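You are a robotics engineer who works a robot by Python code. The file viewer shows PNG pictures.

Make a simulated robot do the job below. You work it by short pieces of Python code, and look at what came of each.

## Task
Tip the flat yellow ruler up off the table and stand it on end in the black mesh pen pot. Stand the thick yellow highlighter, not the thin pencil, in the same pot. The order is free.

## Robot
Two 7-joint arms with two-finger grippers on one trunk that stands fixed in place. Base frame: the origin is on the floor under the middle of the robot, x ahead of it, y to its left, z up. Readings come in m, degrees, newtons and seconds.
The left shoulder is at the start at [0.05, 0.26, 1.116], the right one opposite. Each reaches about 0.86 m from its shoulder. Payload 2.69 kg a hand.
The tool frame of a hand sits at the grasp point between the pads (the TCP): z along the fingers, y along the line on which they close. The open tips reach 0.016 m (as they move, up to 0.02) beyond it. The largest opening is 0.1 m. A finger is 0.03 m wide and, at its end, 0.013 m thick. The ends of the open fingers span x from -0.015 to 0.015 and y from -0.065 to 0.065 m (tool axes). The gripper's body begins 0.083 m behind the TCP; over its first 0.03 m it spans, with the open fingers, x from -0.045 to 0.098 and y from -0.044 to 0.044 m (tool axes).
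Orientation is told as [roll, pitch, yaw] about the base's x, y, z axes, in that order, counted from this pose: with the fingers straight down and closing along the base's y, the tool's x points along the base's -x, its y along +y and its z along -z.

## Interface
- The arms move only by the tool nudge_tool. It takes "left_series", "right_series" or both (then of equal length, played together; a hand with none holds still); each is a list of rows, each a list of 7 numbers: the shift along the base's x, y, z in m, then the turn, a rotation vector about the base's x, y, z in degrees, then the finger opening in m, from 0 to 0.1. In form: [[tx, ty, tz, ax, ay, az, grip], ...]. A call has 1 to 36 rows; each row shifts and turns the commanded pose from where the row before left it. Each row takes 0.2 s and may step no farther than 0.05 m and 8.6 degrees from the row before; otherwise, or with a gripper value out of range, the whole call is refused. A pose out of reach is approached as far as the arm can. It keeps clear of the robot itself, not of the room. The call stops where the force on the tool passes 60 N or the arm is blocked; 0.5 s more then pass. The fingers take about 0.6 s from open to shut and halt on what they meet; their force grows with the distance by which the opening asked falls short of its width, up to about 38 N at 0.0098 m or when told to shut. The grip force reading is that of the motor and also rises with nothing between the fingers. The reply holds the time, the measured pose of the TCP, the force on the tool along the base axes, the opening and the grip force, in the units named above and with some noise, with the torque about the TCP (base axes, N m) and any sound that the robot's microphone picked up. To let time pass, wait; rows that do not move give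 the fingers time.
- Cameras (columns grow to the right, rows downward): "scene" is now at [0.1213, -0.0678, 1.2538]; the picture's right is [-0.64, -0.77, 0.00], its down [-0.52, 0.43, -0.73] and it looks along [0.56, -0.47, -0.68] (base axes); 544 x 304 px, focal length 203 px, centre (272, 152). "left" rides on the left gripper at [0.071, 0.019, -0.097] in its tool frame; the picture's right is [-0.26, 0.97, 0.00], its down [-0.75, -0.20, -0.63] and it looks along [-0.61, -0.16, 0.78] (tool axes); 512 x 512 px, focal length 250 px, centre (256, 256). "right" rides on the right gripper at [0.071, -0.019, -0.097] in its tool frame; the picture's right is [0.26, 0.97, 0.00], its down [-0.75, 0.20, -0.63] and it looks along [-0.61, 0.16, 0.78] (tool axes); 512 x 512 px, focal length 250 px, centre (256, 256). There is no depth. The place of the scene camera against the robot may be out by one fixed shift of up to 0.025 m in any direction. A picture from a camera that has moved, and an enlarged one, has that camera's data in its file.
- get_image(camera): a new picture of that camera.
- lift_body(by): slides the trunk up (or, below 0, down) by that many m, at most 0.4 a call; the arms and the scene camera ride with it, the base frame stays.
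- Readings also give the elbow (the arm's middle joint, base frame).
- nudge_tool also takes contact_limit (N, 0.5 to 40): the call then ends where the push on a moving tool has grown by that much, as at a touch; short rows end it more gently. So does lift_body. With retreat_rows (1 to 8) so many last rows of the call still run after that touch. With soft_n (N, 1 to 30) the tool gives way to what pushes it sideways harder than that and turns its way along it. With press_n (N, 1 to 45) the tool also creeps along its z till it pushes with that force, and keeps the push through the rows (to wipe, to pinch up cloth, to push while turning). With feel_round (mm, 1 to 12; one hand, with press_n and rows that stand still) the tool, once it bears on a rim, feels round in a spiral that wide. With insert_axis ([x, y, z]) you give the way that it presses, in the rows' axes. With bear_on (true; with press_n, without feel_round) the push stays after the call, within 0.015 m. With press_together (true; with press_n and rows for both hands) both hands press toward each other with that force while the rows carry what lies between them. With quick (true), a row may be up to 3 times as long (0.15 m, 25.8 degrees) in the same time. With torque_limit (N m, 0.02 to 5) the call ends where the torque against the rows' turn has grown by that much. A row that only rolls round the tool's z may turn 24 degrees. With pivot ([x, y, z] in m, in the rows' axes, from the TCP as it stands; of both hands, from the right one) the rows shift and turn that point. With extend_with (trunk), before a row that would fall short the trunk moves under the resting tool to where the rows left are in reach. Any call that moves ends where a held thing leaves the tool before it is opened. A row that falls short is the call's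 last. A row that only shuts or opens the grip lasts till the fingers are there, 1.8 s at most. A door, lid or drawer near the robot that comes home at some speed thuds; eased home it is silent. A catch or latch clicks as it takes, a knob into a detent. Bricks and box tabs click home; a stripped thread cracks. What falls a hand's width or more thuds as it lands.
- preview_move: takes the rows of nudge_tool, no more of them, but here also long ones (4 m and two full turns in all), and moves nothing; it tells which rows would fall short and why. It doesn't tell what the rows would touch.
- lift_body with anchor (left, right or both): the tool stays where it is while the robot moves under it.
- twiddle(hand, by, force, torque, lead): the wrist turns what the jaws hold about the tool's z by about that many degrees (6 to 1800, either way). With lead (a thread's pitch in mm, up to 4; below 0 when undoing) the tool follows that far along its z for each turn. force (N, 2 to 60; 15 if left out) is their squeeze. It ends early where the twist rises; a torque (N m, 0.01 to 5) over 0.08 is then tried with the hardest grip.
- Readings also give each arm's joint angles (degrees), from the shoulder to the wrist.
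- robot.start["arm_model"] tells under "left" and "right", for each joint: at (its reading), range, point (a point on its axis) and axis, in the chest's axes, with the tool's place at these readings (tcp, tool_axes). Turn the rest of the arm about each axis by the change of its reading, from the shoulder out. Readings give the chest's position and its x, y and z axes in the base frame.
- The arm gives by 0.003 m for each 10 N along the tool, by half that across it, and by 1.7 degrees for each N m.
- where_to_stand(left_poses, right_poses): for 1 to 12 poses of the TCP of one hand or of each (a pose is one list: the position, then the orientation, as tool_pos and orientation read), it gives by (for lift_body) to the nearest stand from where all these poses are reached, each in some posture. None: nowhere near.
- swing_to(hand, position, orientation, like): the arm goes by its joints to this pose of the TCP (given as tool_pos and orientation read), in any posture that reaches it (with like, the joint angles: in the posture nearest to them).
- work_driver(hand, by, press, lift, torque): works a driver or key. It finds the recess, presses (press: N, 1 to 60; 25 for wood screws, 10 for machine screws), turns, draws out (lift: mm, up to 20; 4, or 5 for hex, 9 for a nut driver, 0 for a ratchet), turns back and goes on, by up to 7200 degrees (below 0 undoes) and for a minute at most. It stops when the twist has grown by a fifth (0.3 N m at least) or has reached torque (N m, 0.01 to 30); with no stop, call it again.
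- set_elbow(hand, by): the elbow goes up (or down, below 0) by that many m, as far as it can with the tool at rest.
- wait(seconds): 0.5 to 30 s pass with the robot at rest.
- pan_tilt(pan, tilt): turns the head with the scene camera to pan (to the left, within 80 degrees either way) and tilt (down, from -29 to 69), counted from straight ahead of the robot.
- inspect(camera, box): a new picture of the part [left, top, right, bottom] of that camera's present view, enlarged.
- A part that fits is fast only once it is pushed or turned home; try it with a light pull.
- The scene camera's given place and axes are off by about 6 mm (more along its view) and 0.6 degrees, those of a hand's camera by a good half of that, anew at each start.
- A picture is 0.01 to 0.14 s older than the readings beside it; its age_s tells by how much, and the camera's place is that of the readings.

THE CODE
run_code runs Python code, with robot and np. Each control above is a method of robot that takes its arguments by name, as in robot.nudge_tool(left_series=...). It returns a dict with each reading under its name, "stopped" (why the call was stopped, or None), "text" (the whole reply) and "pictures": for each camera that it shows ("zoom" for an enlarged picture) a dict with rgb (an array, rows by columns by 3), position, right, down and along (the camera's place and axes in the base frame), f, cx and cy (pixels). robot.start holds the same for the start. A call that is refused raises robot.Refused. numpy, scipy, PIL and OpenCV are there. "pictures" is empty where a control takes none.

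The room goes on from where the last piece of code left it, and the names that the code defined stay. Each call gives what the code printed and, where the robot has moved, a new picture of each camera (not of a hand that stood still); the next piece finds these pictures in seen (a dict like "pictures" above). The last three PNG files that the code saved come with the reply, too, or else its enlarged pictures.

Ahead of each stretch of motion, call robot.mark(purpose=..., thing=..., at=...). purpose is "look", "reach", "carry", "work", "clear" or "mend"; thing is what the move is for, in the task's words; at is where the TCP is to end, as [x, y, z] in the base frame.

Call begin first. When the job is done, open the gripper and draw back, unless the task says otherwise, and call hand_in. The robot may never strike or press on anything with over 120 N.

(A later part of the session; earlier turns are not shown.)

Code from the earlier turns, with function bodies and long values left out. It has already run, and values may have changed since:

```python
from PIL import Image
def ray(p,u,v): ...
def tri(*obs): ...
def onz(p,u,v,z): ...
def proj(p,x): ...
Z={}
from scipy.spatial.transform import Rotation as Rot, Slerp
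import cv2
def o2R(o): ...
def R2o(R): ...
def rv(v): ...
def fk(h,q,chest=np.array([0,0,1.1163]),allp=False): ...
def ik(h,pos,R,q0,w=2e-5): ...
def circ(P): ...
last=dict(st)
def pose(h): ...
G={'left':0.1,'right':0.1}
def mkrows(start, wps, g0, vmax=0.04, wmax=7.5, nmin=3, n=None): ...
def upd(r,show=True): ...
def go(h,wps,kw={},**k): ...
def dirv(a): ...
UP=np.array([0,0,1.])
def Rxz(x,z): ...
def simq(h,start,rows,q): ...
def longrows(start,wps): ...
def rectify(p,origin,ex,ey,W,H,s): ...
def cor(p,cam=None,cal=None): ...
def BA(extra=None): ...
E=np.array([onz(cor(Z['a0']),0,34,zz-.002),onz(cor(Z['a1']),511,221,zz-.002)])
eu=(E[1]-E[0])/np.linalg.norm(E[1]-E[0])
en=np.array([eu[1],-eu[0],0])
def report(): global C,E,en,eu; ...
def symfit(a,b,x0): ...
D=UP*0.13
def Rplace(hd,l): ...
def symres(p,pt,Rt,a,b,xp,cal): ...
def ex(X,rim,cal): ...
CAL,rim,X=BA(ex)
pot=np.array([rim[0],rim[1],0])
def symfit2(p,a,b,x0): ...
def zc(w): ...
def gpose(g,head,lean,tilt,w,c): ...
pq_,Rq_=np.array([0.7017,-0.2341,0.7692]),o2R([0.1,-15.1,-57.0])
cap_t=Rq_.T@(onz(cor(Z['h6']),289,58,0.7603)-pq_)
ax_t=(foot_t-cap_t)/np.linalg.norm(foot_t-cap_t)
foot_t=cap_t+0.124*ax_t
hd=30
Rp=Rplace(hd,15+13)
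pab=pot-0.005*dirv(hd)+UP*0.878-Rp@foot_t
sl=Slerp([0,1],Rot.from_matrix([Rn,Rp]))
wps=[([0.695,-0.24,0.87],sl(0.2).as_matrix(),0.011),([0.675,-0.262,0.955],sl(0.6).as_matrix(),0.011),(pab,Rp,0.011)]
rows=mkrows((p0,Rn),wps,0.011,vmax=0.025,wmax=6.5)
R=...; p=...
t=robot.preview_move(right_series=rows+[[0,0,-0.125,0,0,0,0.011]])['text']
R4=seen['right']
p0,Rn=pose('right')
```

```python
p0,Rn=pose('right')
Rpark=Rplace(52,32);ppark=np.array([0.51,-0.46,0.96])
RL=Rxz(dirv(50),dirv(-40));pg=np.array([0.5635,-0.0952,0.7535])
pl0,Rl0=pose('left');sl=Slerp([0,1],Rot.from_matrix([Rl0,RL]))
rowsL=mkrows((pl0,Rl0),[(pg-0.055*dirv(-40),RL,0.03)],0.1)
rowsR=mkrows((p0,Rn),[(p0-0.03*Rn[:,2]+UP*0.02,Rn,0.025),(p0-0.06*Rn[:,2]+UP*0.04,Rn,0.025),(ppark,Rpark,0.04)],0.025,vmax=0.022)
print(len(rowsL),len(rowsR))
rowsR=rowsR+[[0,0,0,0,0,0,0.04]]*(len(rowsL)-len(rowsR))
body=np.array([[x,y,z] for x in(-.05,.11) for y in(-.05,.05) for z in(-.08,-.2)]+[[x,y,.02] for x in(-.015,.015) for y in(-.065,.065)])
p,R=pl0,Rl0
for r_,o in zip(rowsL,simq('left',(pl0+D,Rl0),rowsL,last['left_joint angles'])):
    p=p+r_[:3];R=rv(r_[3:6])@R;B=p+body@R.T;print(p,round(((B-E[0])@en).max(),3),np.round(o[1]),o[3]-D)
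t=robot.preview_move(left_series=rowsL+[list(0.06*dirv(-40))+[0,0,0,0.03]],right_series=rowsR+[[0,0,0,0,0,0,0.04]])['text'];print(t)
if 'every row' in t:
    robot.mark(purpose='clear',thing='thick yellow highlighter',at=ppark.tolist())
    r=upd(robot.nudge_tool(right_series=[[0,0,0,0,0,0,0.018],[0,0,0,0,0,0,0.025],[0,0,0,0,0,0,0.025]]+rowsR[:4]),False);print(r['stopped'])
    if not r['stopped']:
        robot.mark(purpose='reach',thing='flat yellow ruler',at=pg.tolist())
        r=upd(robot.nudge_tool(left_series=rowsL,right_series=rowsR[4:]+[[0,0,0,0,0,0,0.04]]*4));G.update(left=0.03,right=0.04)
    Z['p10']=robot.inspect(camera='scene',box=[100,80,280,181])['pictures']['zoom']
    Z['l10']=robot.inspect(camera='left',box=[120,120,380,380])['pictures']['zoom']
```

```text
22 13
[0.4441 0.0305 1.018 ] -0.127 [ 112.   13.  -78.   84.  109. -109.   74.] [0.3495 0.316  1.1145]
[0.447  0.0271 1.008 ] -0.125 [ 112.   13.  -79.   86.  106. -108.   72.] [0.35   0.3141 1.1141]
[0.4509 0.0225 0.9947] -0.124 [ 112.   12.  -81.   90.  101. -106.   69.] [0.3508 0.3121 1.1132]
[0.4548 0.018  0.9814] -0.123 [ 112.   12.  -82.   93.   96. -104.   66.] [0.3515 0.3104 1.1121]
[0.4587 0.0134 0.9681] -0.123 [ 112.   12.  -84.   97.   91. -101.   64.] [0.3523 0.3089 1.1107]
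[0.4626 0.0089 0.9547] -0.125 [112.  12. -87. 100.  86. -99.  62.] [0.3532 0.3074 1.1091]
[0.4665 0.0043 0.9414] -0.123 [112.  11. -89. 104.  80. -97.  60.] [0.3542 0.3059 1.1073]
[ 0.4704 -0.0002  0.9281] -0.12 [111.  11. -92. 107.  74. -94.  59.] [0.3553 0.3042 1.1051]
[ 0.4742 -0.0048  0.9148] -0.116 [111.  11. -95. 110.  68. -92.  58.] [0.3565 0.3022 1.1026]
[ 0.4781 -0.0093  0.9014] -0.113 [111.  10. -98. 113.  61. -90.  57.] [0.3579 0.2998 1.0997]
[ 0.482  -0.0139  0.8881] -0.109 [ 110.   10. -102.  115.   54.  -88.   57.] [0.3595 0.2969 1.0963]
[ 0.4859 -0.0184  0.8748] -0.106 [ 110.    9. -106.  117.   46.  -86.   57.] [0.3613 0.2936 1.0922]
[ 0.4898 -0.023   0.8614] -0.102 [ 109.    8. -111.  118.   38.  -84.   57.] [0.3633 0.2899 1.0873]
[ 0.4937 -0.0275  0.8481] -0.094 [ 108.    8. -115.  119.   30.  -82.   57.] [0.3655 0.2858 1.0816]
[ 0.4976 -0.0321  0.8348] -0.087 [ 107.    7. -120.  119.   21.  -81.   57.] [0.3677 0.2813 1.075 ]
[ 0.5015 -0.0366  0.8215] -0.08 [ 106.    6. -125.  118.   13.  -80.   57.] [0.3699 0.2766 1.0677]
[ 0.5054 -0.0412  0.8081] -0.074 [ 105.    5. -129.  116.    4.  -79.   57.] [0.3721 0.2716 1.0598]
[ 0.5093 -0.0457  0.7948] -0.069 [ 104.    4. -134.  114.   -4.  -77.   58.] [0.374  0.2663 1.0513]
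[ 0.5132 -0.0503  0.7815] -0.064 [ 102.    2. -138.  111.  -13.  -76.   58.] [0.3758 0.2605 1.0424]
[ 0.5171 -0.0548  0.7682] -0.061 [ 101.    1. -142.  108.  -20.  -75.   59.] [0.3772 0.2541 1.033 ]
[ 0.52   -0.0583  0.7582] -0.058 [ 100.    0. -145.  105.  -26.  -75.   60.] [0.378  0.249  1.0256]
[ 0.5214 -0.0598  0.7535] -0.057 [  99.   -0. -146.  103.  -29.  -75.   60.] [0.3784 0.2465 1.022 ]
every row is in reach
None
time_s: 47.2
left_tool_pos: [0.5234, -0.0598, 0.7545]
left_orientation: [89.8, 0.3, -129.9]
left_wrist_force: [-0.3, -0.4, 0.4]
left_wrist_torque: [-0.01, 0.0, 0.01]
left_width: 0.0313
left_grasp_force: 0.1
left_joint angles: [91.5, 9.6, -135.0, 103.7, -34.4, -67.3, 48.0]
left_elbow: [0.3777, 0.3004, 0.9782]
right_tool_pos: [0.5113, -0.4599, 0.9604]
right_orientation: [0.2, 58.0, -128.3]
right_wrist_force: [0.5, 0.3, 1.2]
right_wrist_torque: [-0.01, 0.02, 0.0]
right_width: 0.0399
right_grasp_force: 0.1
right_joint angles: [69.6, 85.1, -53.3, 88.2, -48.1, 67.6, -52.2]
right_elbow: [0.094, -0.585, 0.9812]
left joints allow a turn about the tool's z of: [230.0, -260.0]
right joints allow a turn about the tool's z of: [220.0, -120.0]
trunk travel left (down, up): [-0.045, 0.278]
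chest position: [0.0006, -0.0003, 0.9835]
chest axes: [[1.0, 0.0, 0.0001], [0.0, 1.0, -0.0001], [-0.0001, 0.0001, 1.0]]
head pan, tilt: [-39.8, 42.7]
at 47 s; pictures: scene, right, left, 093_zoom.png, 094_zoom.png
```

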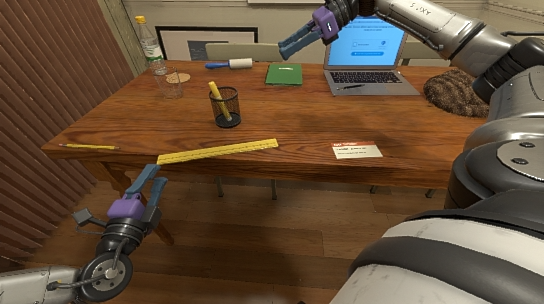

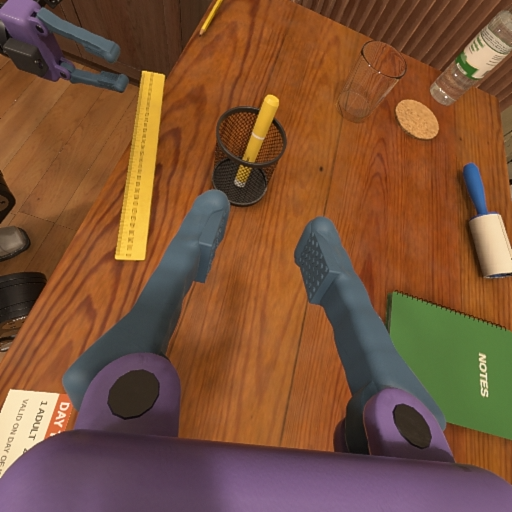

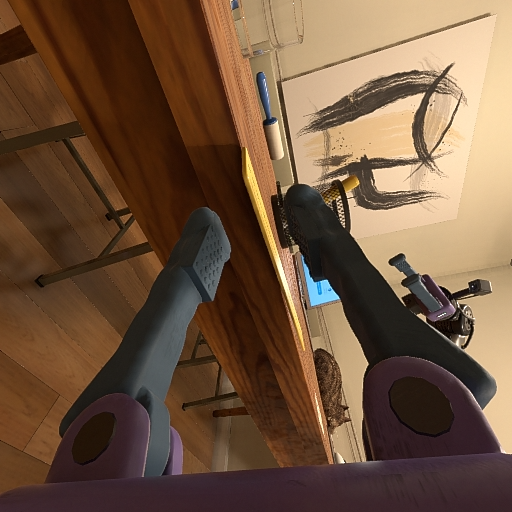

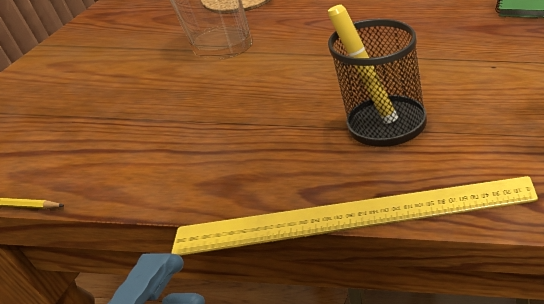

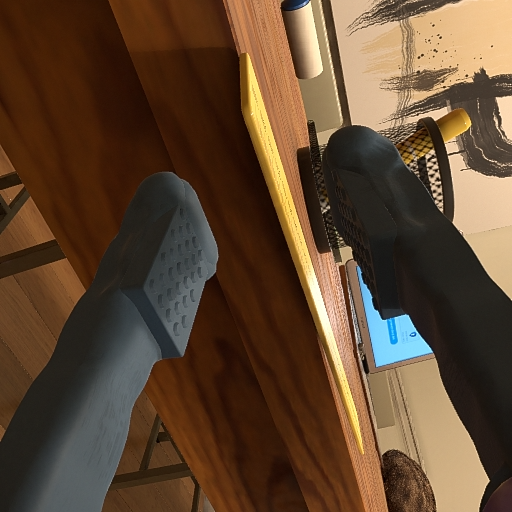

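```python
Z['r10']=robot.inspect(camera='right',box=[85,30,195,140])['pictures']['zoom'];Z['r10']['cam']='right'
Z['r11']=robot.inspect(camera='right',box=[190,90,310,210])['pictures']['zoom'];Z['r11']['cam']='right'
Z['l10']['cam']='left';Z['p10']['cam']='scene'
pl0,Rl0=pose('left')
def draw(p,pts,name,rad=3):
    im=np.ascontiguousarray(p['rgb']).copy()
    for x in pts:
        u,v=proj(cor(p),x);cv2.circle(im,(int(u),int(v)),rad,(255,0,255),1)
    Image.fromarray(im).save(name)
tips=[pl0+Rl0@[sx*.008,sy*.0226,zc(.031)] for sx in(-1,1) for sy in(-1,1)]
tgt=[pg+RL@[sx*.008,0,.0084] for sx in(-1,1)]+[pg+RL@[sx*.008,0,.019] for sx in(-1,1)]
cs=[np.array([0.5665,-0.0757,0.7537]),np.array([0.597,-0.092,0.7537])]
ed=[E[0]+eu*s for s in np.arange(0.15,0.33,0.02)]
draw(Z['r10'],tips+tgt+cs+ed,'a.png');draw(Z['l10'],tips+tgt+cs+ed,'b.png')
draw(Z['r11'],[pot+UP*rim[2]+rim[3]*dirv(a) for a in range(0,360,30)]+[[0.6065,-0.3167,0.756]],'c.png')
```

```text
at 47 s; pictures: a.png, b.png, c.png
```

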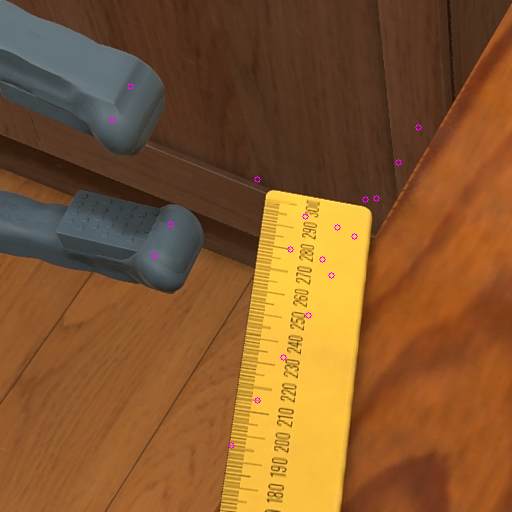

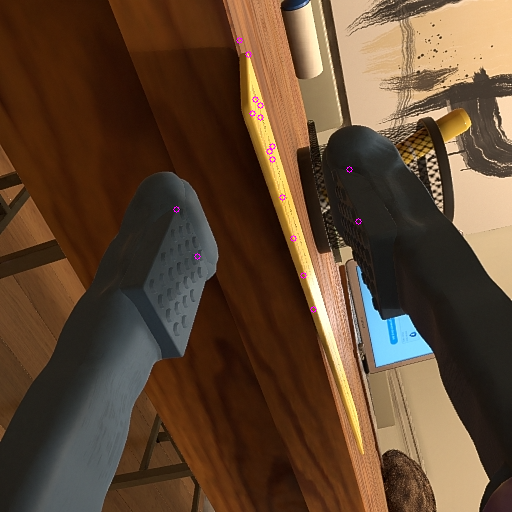

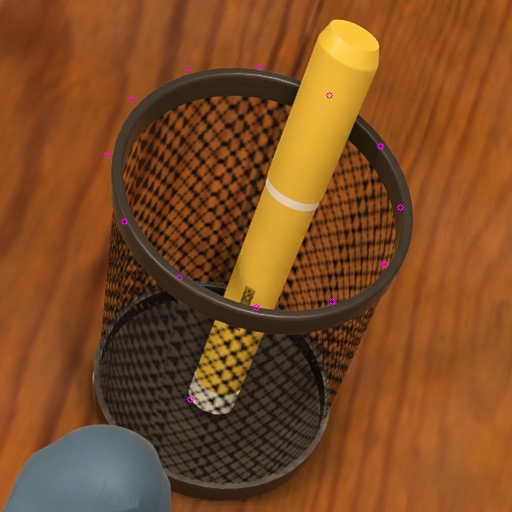

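```python
pg2=pg+0.0015*dirv(-40)
robot.mark(purpose='reach',thing='flat yellow ruler',at=pg2.tolist())
r=go('left',[(pg2,RL,0.018)],kw=dict(contact_limit=4),vmax=0.01)
if not r['stopped']:
    r=upd(robot.nudge_tool(left_series=[[0,0,0,0,0,0,0.0],[0,0,0,0,0,0,0.0]]));G['left']=0.0
for name,cam,box in [('r12','right',[95,30,205,140]),('l12','left',[150,130,410,390]),('p12','scene',[120,110,290,205])]:
    Z[name]=robot.inspect(camera=cam,box=box)['pictures']['zoom'];Z[name]['cam']=cam
```

```text
time_s: 50.0
left_tool_pos: [0.5639, -0.0972, 0.7538]
left_orientation: [89.9, -0.1, -129.9]
left_wrist_force: [-0.2, -0.4, -1.1]
left_wrist_torque: [-0.04, 0.02, 0.01]
left_width: 0.0193
left_grasp_force: 0.0
left_joint angles: [83.7, 8.5, -124.7, 91.2, -36.3, -56.3, 43.8]
left_elbow: [0.3755, 0.2933, 0.9378]
right_tool_pos: [0.5113, -0.4599, 0.9604]
right_orientation: [0.2, 58.1, -128.3]
right_wrist_force: [-0.4, -0.3, 0.4]
right_wrist_torque: [0.02, 0.03, -0.01]
right_width: 0.0399
right_grasp_force: 0.1
right_joint angles: [69.2, 85.3, -53.6, 88.3, -47.8, 67.1, -52.7]
right_elbow: [0.0949, -0.5883, 0.9828]
left joints allow a turn about the tool's z of: [230.0, -250.0]
trunk travel left (down, up): [-0.045, 0.278]
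chest position: [-0.0007, 0.0006, 0.9877]
chest axes: [[1.0, 0.0, 0.0], [0.0, 1.0, 0.0], [0.0, 0.0, 1.0]]
head pan, tilt: [-39.8, 42.7]
time_s: 50.9
left_tool_pos: [0.5639, -0.0972, 0.7537]
left_orientation: [89.8, -0.5, -130.0]
left_wrist_force: [0.7, -0.3, -0.5]
left_mean force: [-0.08, 0.15, 0.22]
left_wrist_torque: [0.05, -0.01, -0.01]
left_width: 0.0028
left_grasp_force: 35.4
left_joint angles: [83.6, 8.6, -124.5, 91.2, -36.3, -56.2, 44.1]
left_elbow: [0.3753, 0.2915, 0.9392]
right_tool_pos: [0.5113, -0.4599, 0.9604]
right_orientation: [0.2, 58.1, -128.3]
right_wrist_force: [0.8, 0.5, -0.4]
right_mean force: [-0.21, -0.17, -0.15]
right_wrist_torque: [-0.01, 0.0, -0.02]
right_width: 0.0399
right_grasp_force: 0.1
right_joint angles: [69.2, 85.3, -53.6, 88.3, -47.8, 67.1, -52.7]
right_elbow: [0.0949, -0.5883, 0.9828]
left joints allow a turn about the tool's z of: [230.0, -250.0]
trunk travel left (down, up): [-0.045, 0.278]
chest position: [-0.0007, 0.0006, 0.9877]
chest axes: [[1.0, 0.0, 0.0], [0.0, 1.0, 0.0], [0.0, 0.0, 1.0]]
head pan, tilt: [-39.8, 42.7]
at 51 s; pictures: scene, left, 100_zoom.png, 101_zoom.png, 102_zoom.png
```

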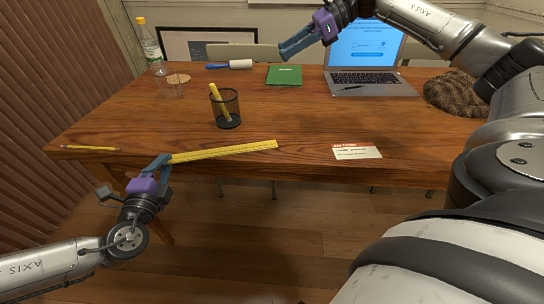

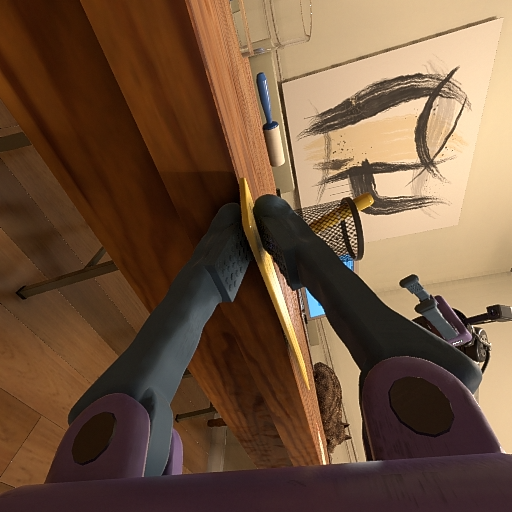

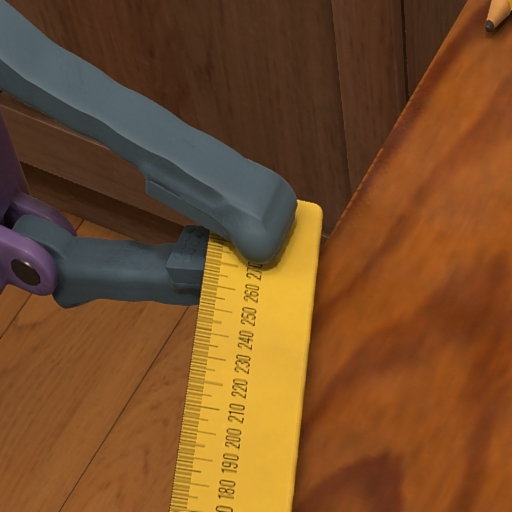

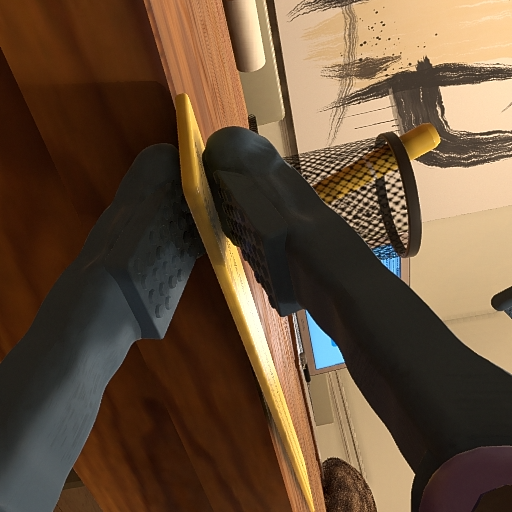

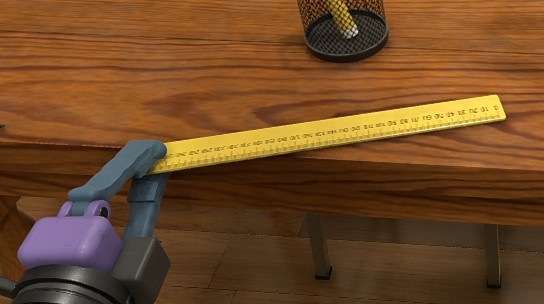

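```python
pl0,Rl0=pose('left')
F0=np.array([0.4356,-0.3586,0.7523]);T0=np.array([0.5818,-0.0838,0.7530])
rf_t=Rl0.T@(F0-pl0);rf_t[1]=0;ra_t=Rl0.T@(T0-F0);ra_t[1]=0;ra_t/=np.linalg.norm(ra_t);print(rf_t,ra_t)
bet=np.degrees(np.arctan2(-ra_t[2],ra_t[0]));print(bet)
RV=Rplace(-45,bet);print(RV@ra_t)
sl=Slerp([0,1],Rot.from_matrix([Rl0,RV]));Fs=pl0+Rl0@rf_t;F1=np.array([0.525,-0.262,0.768])
wps=[]
for t in np.linspace(0,1,13)[1:]:
    R=sl(t).as_matrix();f=Fs+(F1-Fs)*t**1.5;f[2]=Fs[2]+(F1[2]-Fs[2])*min(1,t*6);wps.append((f-R@rf_t,R,0.0))
rows=mkrows((pl0,Rl0),wps,0.0,vmax=0.025,wmax=6)
for w in wps: print(w[0],w[0]+w[1]@rf_t)
t=robot.preview_move(left_series=rows)['text'];print(len(rows),t)
uu=dirv(45)
for dz in (0.13,0.16):
    w2=[(wps[-1][0],RV,0),(pot-0.0245*uu+UP*(0.872-dz)-RV@rf_t,RV,0),(pot-0.0245*uu+UP*(0.753-dz)-RV@rf_t,RV,0)]
    Rt=rv(7*dirv(-45))@RV;w2.append((pot-0.021*uu+UP*(0.753-dz)-Rt@rf_t,Rt,0))
    print(dz,w2[-1][0],robot.preview_move(left_series=longrows((pl0,Rl0),w2))['text'])
if 'every row' in t:
    robot.mark(purpose='carry',thing='flat yellow ruler',at=(w2[-1][0]+UP*dz).tolist())
    r=upd(robot.nudge_tool(left_series=rows))
```

```text
[-0.2827  0.      0.0698] [ 0.9782  0.     -0.2077]
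11.988698441521594
[ 0. -0.  1.]
[ 0.5698 -0.0992  0.7975] [ 0.4378 -0.3563  0.762 ]
[ 0.5745 -0.1033  0.8408] [ 0.4417 -0.352   0.768 ]
[ 0.5772 -0.11    0.8769] [ 0.4468 -0.3465  0.768 ]
[ 0.5778 -0.1194  0.9112] [ 0.4528 -0.34    0.768 ]
[ 0.5762 -0.1313  0.9431] [ 0.4597 -0.3326  0.768 ]
[ 0.5726 -0.1454  0.972 ] [ 0.4672 -0.3244  0.768 ]
[ 0.567  -0.1614  0.9974] [ 0.4754 -0.3156  0.768 ]
[ 0.5596 -0.179   1.0189] [ 0.4843 -0.306   0.768 ]
[ 0.5508 -0.1976  1.0361] [ 0.4937 -0.2959  0.768 ]
[ 0.5407 -0.2169  1.0486] [ 0.5036 -0.2851  0.768 ]
[ 0.5298 -0.2363  1.0563] [ 0.5141 -0.2738  0.768 ]
[ 0.5183 -0.2553  1.059 ] [ 0.525 -0.262  0.768]
19 every row is in reach
0.13 [ 0.567  -0.3466  0.9118] left hand would fall short: row 4 (row 4: joint 2 at its end (1 is at the shoulder); short by 0.012 m and 2.0 degrees; no clear posture reaches the last pose from here; it does with the tool turned by [-8.0, -5.0, -12.0] degrees about the base axes; with extend_with the robot looks for a place from which the rows are in reach)
0.16 [ 0.567  -0.3466  0.8818] left hand would fall short: row 4 (row 4: joint 2 at its end (1 is at the shoulder); short by 0.017 m and 4.0 degrees; no clear posture reaches the last pose from here; it does with the tool turned by [-8.0, -5.0, -12.0] degrees about the base axes; with extend_with the robot looks for a place from which the rows are in reach)
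time_s: 55.1
left_tool_pos: [0.5189, -0.2551, 1.0575]
left_orientation: [-0.6, 77.8, 134.1]
left_wrist_force: [-0.4, -0.1, -0.2]
left_wrist_torque: [-0.01, 0.01, 0.01]
left_width: 0.0028
left_grasp_force: 34.3
left_joint angles: [147.4, -19.7, -129.7, 84.3, 25.8, -21.1, -36.3]
left_elbow: [0.2224, 0.1317, 1.234]
right_tool_pos: [0.5112, -0.4599, 0.9605]
right_orientation: [0.2, 58.1, -128.3]
right_wrist_force: [-0.4, 0.4, 0.9]
right_wrist_torque: [0.03, 0.0, -0.04]
right_width: 0.0399
right_grasp_force: 0.1
right_joint angles: [68.7, 85.3, -53.0, 88.3, -47.8, 67.2, -52.6]
right_elbow: [0.0949, -0.5883, 0.9828]
left joints allow a turn about the tool's z of: [150.0, -320.0]
trunk travel left (down, up): [-0.045, 0.278]
chest position: [-0.0007, 0.0006, 0.9875]
chest axes: [[1.0, 0.0, 0.0], [0.0, 1.0, 0.0], [0.0, 0.0, 1.0]]
head pan, tilt: [-39.8, 42.7]
at 55 s; pictures: scene, left
```

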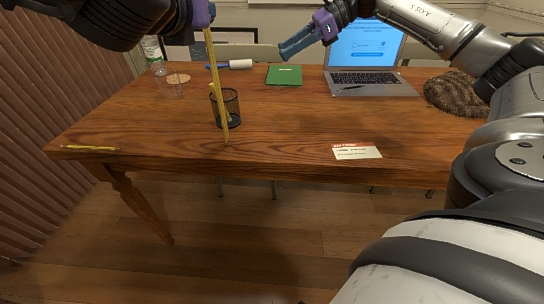

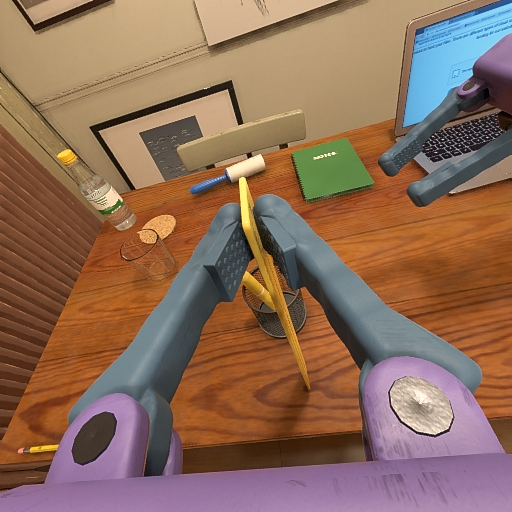

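```python
pl0,Rl0=pose('left')
for hd in (-55,-60,-65):
  for dz in (0.12,0.14):
    uu=dirv(hd+90);RV2=Rplace(hd,bet)
    w2=[(pot-0.0245*uu+UP*(0.872-dz)-RV2@rf_t,RV2,0),(pot-0.0245*uu+UP*(0.753-dz)-RV2@rf_t,RV2,0)]
    Rt=rv(9*dirv(hd))@RV2;w2.append((pot-0.021*uu+UP*(0.753-dz)-Rt@rf_t,Rt,0))
    print(hd,dz,w2[-1][0],robot.preview_move(left_series=longrows((pl0,Rl0),w2))['text'])
print('rim',circ(np.array([onz(cor(Z['r11']),u,v,0.849) for u,v in [(117,160),(150,100),(230,72),(290,80),(380,148),(408,220),(380,285),(300,316),(220,300),(150,245)]])),
 circ(np.array([onz(cor(Z['p10']),u,v,0.849) for u,v in [(329,42),(376,19),(403,23),(416,37),(398,53),(370,59),(342,55)]])))
print('hl foot',onz(cor(Z['r11']),212,397,0.7565),onz(cor(Z['p10']),391,120,0.7565),'top',tri((cor(Z['r11']),354,36),(cor(Z['p10']),336,9)))
for name,cam,box in [('r13','right',[110,60,310,260]),('l13','left',[220,260,360,400])]:
    Z[name]=robot.inspect(camera=cam,box=box)['pictures']['zoom'];Z[name]['cam']=cam
rw_t=np.cross(ra_t,[0,1,0])
pts=[pl0+Rl0@(rf_t+s*0.017*rw_t) for s in(-1,1)]+[pot+UP*rim[2]+rim[3]*dirv(a) for a in range(0,360,30)]
draw(Z['r13'],pts,'a.png');draw(Z['l13'],pts,'b.png')
```

```text
-55 0.12 [ 0.5537 -0.3438  0.9204] every row is in reach
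-55 0.14 [ 0.5537 -0.3438  0.9004] every row is in reach
-60 0.12 [ 0.5513 -0.3384  0.9204] every row is in reach
-60 0.14 [ 0.5513 -0.3384  0.9004] every row is in reach
-65 0.12 [ 0.5493 -0.3329  0.9204] every row is in reach
-65 0.14 [ 0.5493 -0.3329  0.9004] every row is in reach
rim (array([ 0.6148, -0.3162]), np.float64(0.03932757376984622)) (array([ 0.6146, -0.3137]), np.float64(0.04037847920919906))
hl foot [ 0.6137 -0.3188  0.7565] [ 0.6122 -0.3162  0.7565] top (array([ 0.6467, -0.2971,  0.8715]), [6.492070574404074e-05, 6.492070574387825e-05])
at 55 s; pictures: scene, a.png, b.png
```

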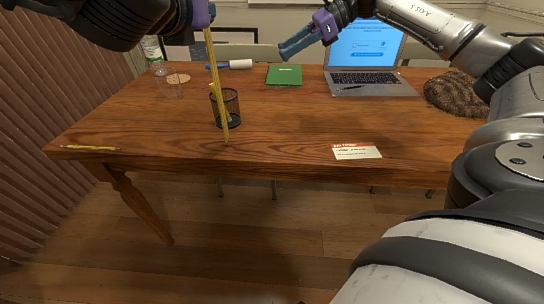

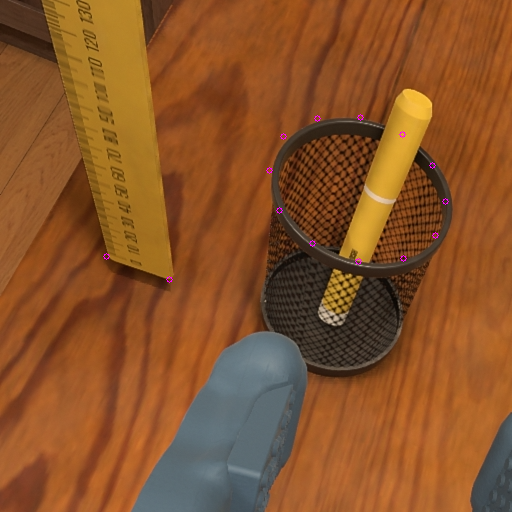

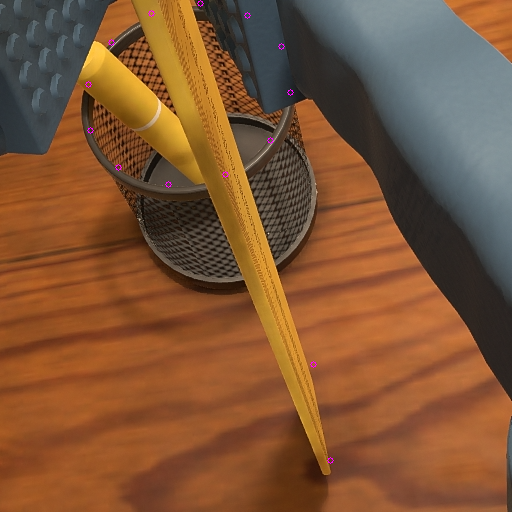

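```python
hd=-57;uu=dirv(hd+90);RV2=Rplace(hd,bet);pot=np.array([0.614,-0.314,0])
robot.mark(purpose='carry',thing='flat yellow ruler',at=[0.56,-0.338,1.042])
r=upd(robot.lift_body(by=0.12),False);print(r['stopped'],pose('left')[0])
if not r['stopped']:
    r=go('left',[(pot-0.0225*uu+UP*0.866-RV2@rf_t,RV2,0.0)],vmax=0.022)
pl0,Rl0=pose('left')
def boxat(cam,x,w,h=None):
    p=robot.get_image(camera=cam)['pictures'][cam];u,v=proj(p,x);h=h or w
    H,W=p['rgb'].shape[:2];l=int(np.clip(u-w/2,0,W-w));t=int(np.clip(v-h/2,0,H-h))
    z=robot.inspect(camera=cam,box=[l,t,l+w,t+h])['pictures']['zoom'];z['cam']=cam;return z
Z['r14']=boxat('right',pot+UP*.83,110);Z['l14']=boxat('left',pot+UP*.83,100);Z['p14']=boxat('scene',pot+UP*.83,100,56)
pts=[pl0+Rl0@(rf_t+s*0.017*rw_t) for s in(-1,1)]+[pot+UP*rim[2]+rim[3]*dirv(a) for a in range(0,360,30)]
draw(Z['r14'],pts,'a.png');draw(Z['l14'],pts,'b.png');draw(Z['p14'],pts,'c.png')
```

```text
None [ 0.5191 -0.2551  1.1764]
time_s: 60.3
left_tool_pos: [0.5898, -0.3185, 1.1575]
left_orientation: [-0.3, 78.3, 123.0]
left_wrist_force: [0.7, 0.6, 0.4]
left_wrist_torque: [0.0, 0.01, -0.01]
left_width: 0.0028
left_grasp_force: 34.3
left_joint angles: [103.9, -17.4, -93.0, 52.2, 63.5, -19.1, -137.6]
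left_elbow: [0.3494, 0.1389, 1.1821]
right_tool_pos: [0.5113, -0.4593, 1.0798]
right_orientation: [0.2, 58.1, -128.2]
right_wrist_force: [-0.6, -0.5, -0.5]
right_wrist_torque: [-0.03, 0.03, -0.02]
right_width: 0.0399
right_grasp_force: 0.0
right_joint angles: [69.1, 85.3, -53.5, 88.3, -47.8, 67.1, -52.7]
right_elbow: [0.094, -0.5879, 1.1033]
left joints allow a turn about the tool's z of: [90.0, -330.0]
trunk travel left (down, up): [-0.165, 0.158]
chest position: [0.0003, -0.0, 1.1077]
chest axes: [[1.0, 0.0, -0.0001], [0.0, 1.0, 0.0001], [0.0001, -0.0001, 1.0]]
head pan, tilt: [-39.8, 42.7]
at 60 s; pictures: scene, right, left, a.png, b.png, c.png
```

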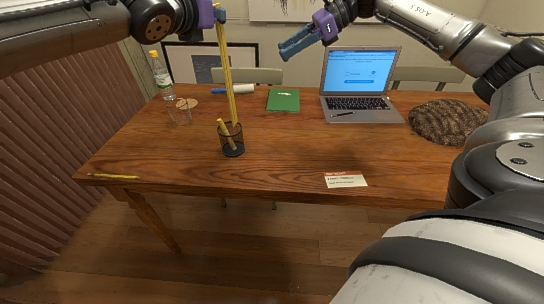

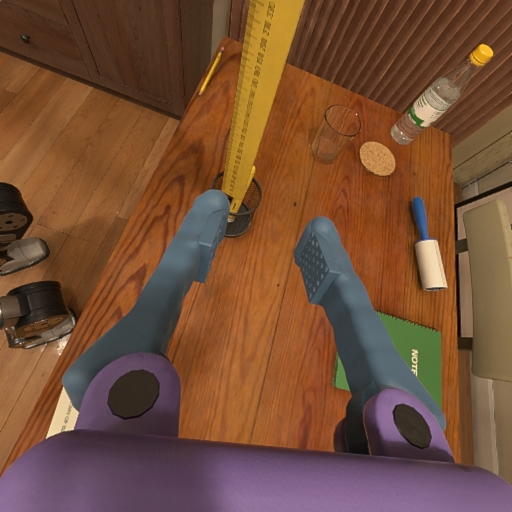

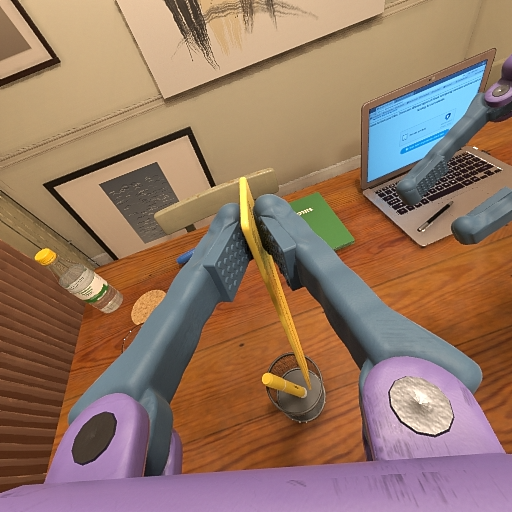

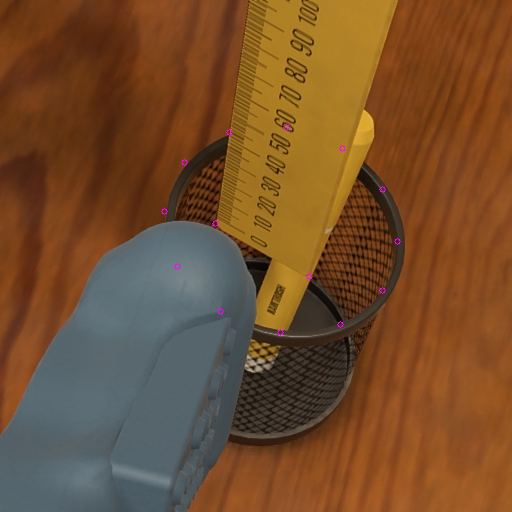

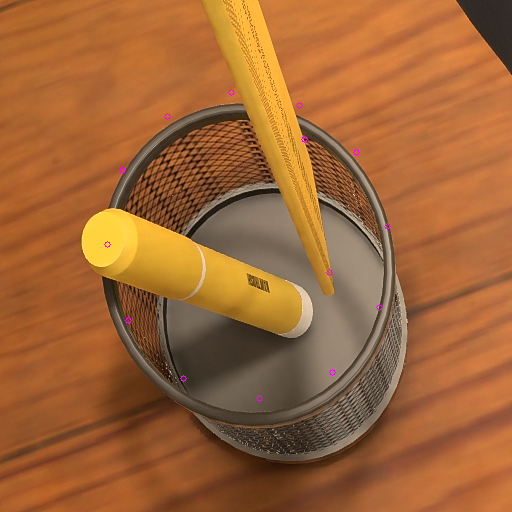

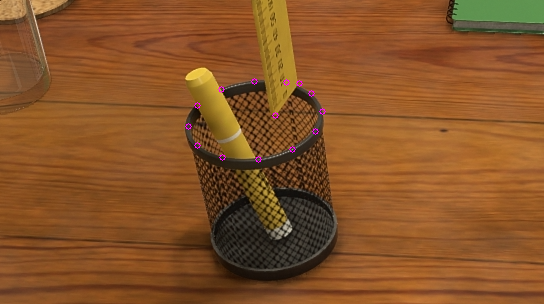

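```python
def rp(off,z,tilt):
    R=rv(tilt*dirv(hd))@RV2;return (pot+off*uu+UP*z-R@rf_t,R,0.0)
wps=[rp(-0.019,0.763,6.5)]
rows=mkrows(pose('left'),wps,0.0,vmax=0.016)
t=robot.preview_move(left_series=rows+[[0,0,-0.012,0,0,0,0]])['text'];print(t)
if 'every row' in t:
    robot.mark(purpose='carry',thing='flat yellow ruler',at=rp(-0.019,0.7535,7)[0].tolist())
    r=upd(robot.nudge_tool(left_series=rows),False);pl0,Rl0=pose('left');print(r['stopped'],pl0+Rl0@rf_t,(pl0+Rl0@rf_t-pot)@uu,Rl0@ra_t)
    if not r['stopped']:
        r=upd(robot.nudge_tool(left_series=[[0,0,-0.0015,0,0,0,0]]*10,contact_limit=2.5))
pl0,Rl0=pose('left');print(pl0+Rl0@rf_t,(pl0+Rl0@rf_t-pot)@uu,Rl0@ra_t)
Z['r15']=boxat('right',pot+UP*.81,110);Z['l15']=boxat('left',pot+UP*.82,120);Z['p15']=boxat('scene',pot+UP*.81,100,56)
```

```text
every row is in reach
None [ 0.5969 -0.3247  0.7644] -0.020197215675991163 [-0.0936 -0.0627  0.9936]
time_s: 64.7
left_tool_pos: [0.5645, -0.3331, 1.0453]
left_orientation: [-28.7, 76.4, 94.9]
left_wrist_force: [0.2, -1.4, 0.2]
left_wrist_torque: [-0.02, -0.04, 0.02]
left_width: 0.0028
left_grasp_force: 34.5
left_joint angles: [88.1, -18.1, -91.4, 58.3, 26.7, -22.9, -122.0]
left_elbow: [0.3583, 0.138, 1.0962]
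right_tool_pos: [0.5111, -0.4591, 1.0798]
right_orientation: [0.2, 58.1, -128.2]
right_wrist_force: [0.2, -0.3, 0.5]
right_wrist_torque: [0.02, 0.0, 0.02]
right_width: 0.0399
right_grasp_force: 0.0
right_joint angles: [69.1, 85.3, -53.5, 88.3, -47.8, 67.1, -52.7]
right_elbow: [0.094, -0.5879, 1.1033]
left joints allow a turn about the tool's z of: [110.0, -330.0]
trunk travel left (down, up): [-0.166, 0.157]
chest position: [0.0001, 0.0002, 1.1076]
chest axes: [[1.0, 0.0, 0.0001], [0.0, 1.0, -0.0001], [-0.0001, 0.0001, 1.0]]
head pan, tilt: [-39.8, 42.7]
stopped in row 8 (left hand): the force on the tool changed by as much as was asked; the commanded pose now lies on the row's line, as far along as the tool got
[ 0.5973 -0.3233  0.7561] -0.019068969138858367 [-0.0949 -0.0612  0.9936]
at 65 s; pictures: scene, left, 131_zoom.png, 133_zoom.png, 135_zoom.png
```

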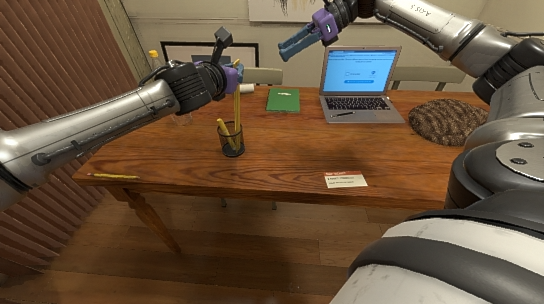

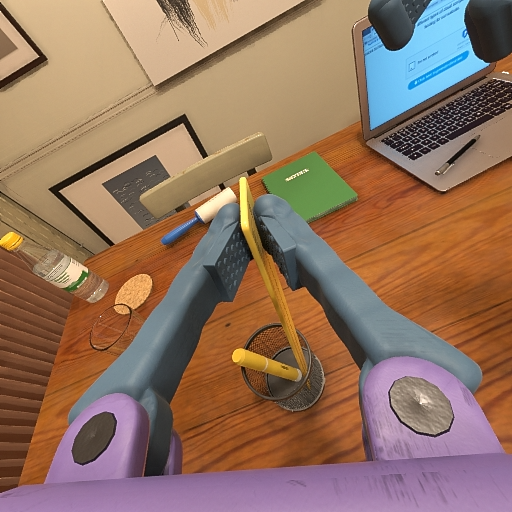

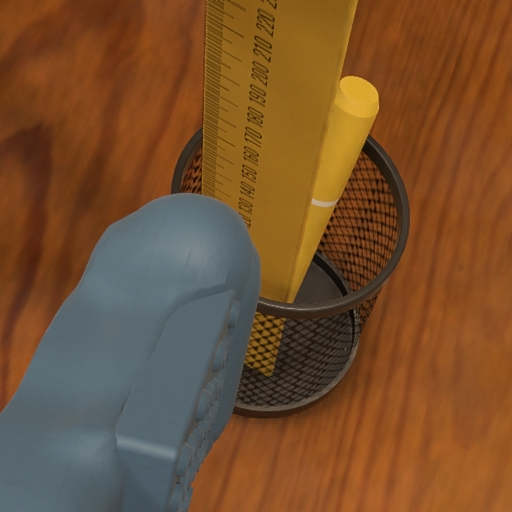

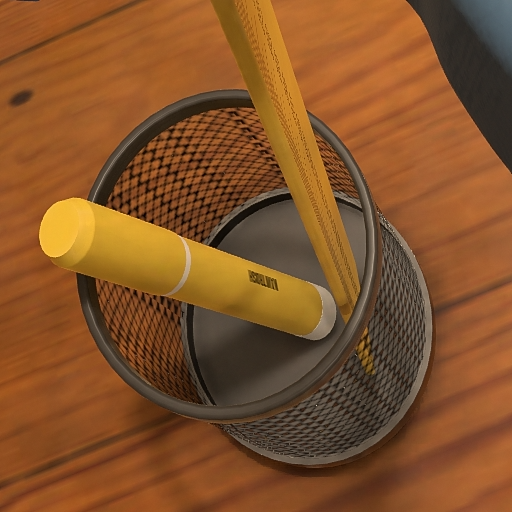

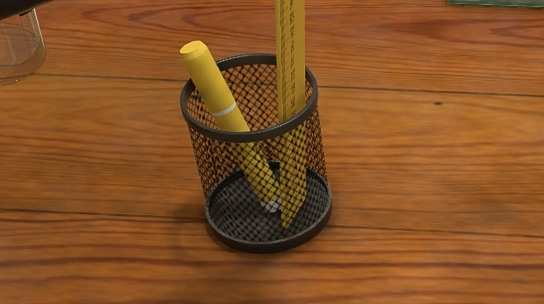

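```python
pl0,Rl0=pose('left');pend=pl0-0.14*Rl0[:,2]
robot.mark(purpose='clear',thing='flat yellow ruler',at=pend.tolist())
r=upd(robot.nudge_tool(left_series=[[0,0,0,0,0,0,g] for g in (0.014,0.025,0.038,0.05)]),False);G['left']=0.05
print(r['stopped'],r['left_width'])
rows=mkrows(pose('left'),[(pl0-0.06*Rl0[:,2],Rl0,0.05),(pend+0.02*uu,Rl0,0.05)],0.05,vmax=0.025)
print(robot.preview_move(left_series=rows)['text'])
Z['l16']=robot.inspect(camera='left',box=[130,150,400,420])['pictures']['zoom']
```

```text
None 0.05
every row is in reach
at 67 s; pictures: scene, left, 139_zoom.png
```

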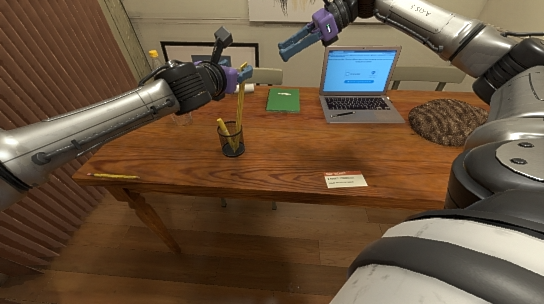

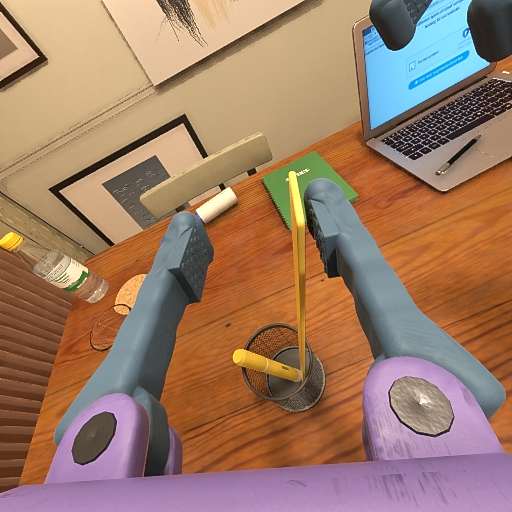

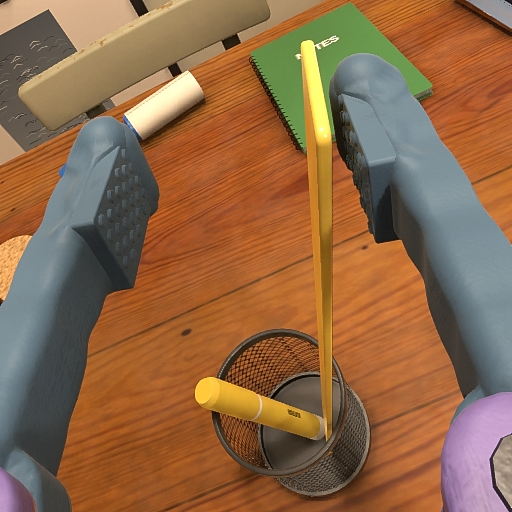

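```python
pl0,Rl0=pose('left')
rows=mkrows((pl0,Rl0),[(pl0-0.06*Rl0[:,2],Rl0,0.085),(pend+0.02*uu,Rl0,0.085)],0.08,vmax=0.025)
robot.mark(purpose='clear',thing='flat yellow ruler',at=(pend+0.02*uu).tolist())
r=upd(robot.nudge_tool(left_series=[[0,0,0,0,0,0,0.07]]+rows),False);print(r['stopped']);G['left']=0.085
A1=robot.inspect(camera='scene',box=[140,50,340,162])['pictures']['zoom']
r=upd(robot.wait(seconds=2))
A2=robot.inspect(camera='scene',box=[140,50,340,162])['pictures']['zoom']
Z['p17']=boxat('scene',pot+UP*.81,100,56);Z['r17']=boxat('right',pot+UP*.81,110)
Image.fromarray(np.vstack([A1['rgb'],A2['rgb']])).save('a.png');Image.fromarray(Z['p17']['rgb']).save('b.png');Image.fromarray(robot.get_image(camera='right')['pictures']['right']['rgb']).save('c.png')
```

```text
None
time_s: 71.4
left_tool_pos: [0.5038, -0.2086, 1.0723]
left_orientation: [-29.0, 76.3, 94.6]
left_wrist_force: [-0.3, 1.2, 0.8]
left_mean force: [0.02, 0.04, -0.03]
left_wrist_torque: [0.0, 0.01, 0.0]
left_width: 0.0841
left_grasp_force: 0.1
left_joint angles: [89.0, 6.3, -87.8, 98.1, 21.8, -38.4, -116.0]
left_elbow: [0.3782, 0.2754, 1.0997]
right_tool_pos: [0.5112, -0.4592, 1.0798]
right_orientation: [0.2, 58.1, -128.2]
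right_wrist_force: [0.6, -0.7, -0.5]
right_mean force: [-0.04, -0.18, 0.06]
right_wrist_torque: [0.01, -0.01, 0.02]
right_width: 0.0399
right_grasp_force: 0.0
right_joint angles: [69.1, 85.3, -53.5, 88.3, -47.8, 67.1, -52.7]
right_elbow: [0.0956, -0.5886, 1.1025]
trunk travel left (down, up): [-0.166, 0.157]
chest position: [0.0002, 0.0001, 1.1077]
chest axes: [[1.0, 0.0, 0.0], [0.0, 1.0, 0.0], [0.0, 0.0, 1.0]]
head pan, tilt: [-39.8, 42.7]
at 71 s; pictures: scene, left, a.png, b.png, c.png
```

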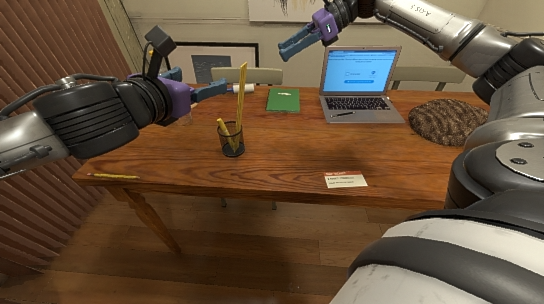

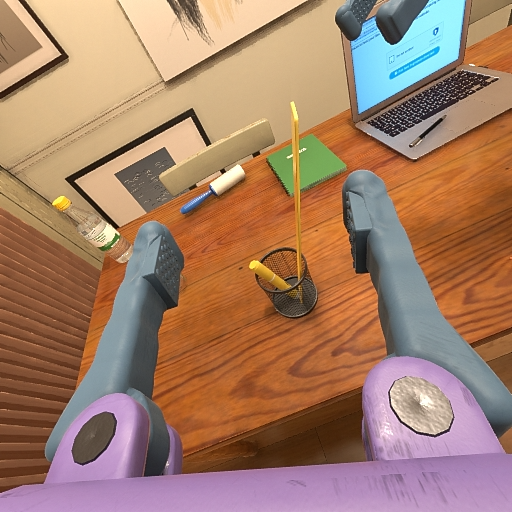

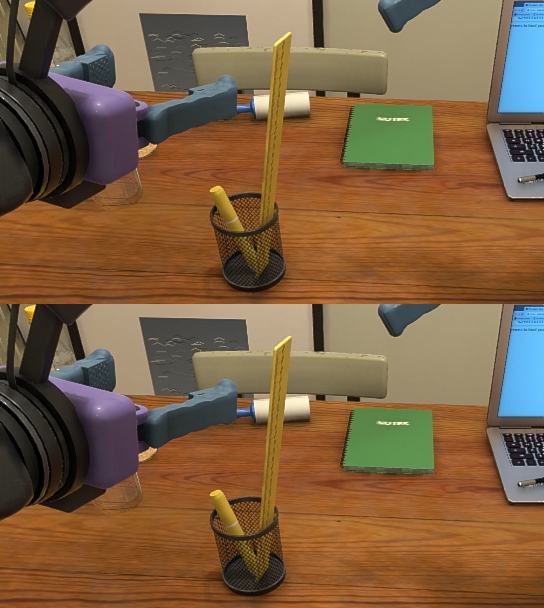

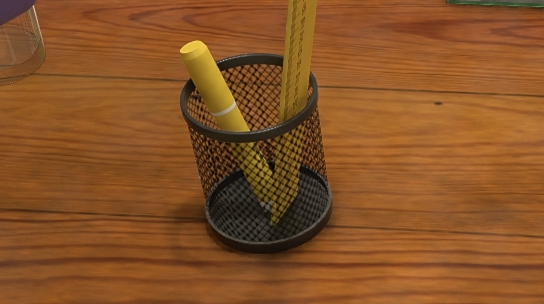

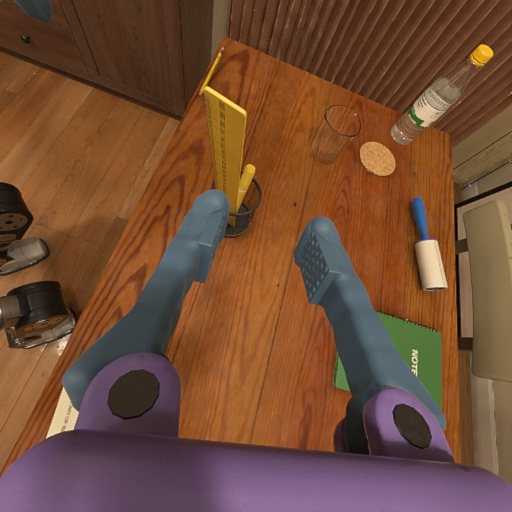

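Request:
hand_in()

```text
Handed in.
```

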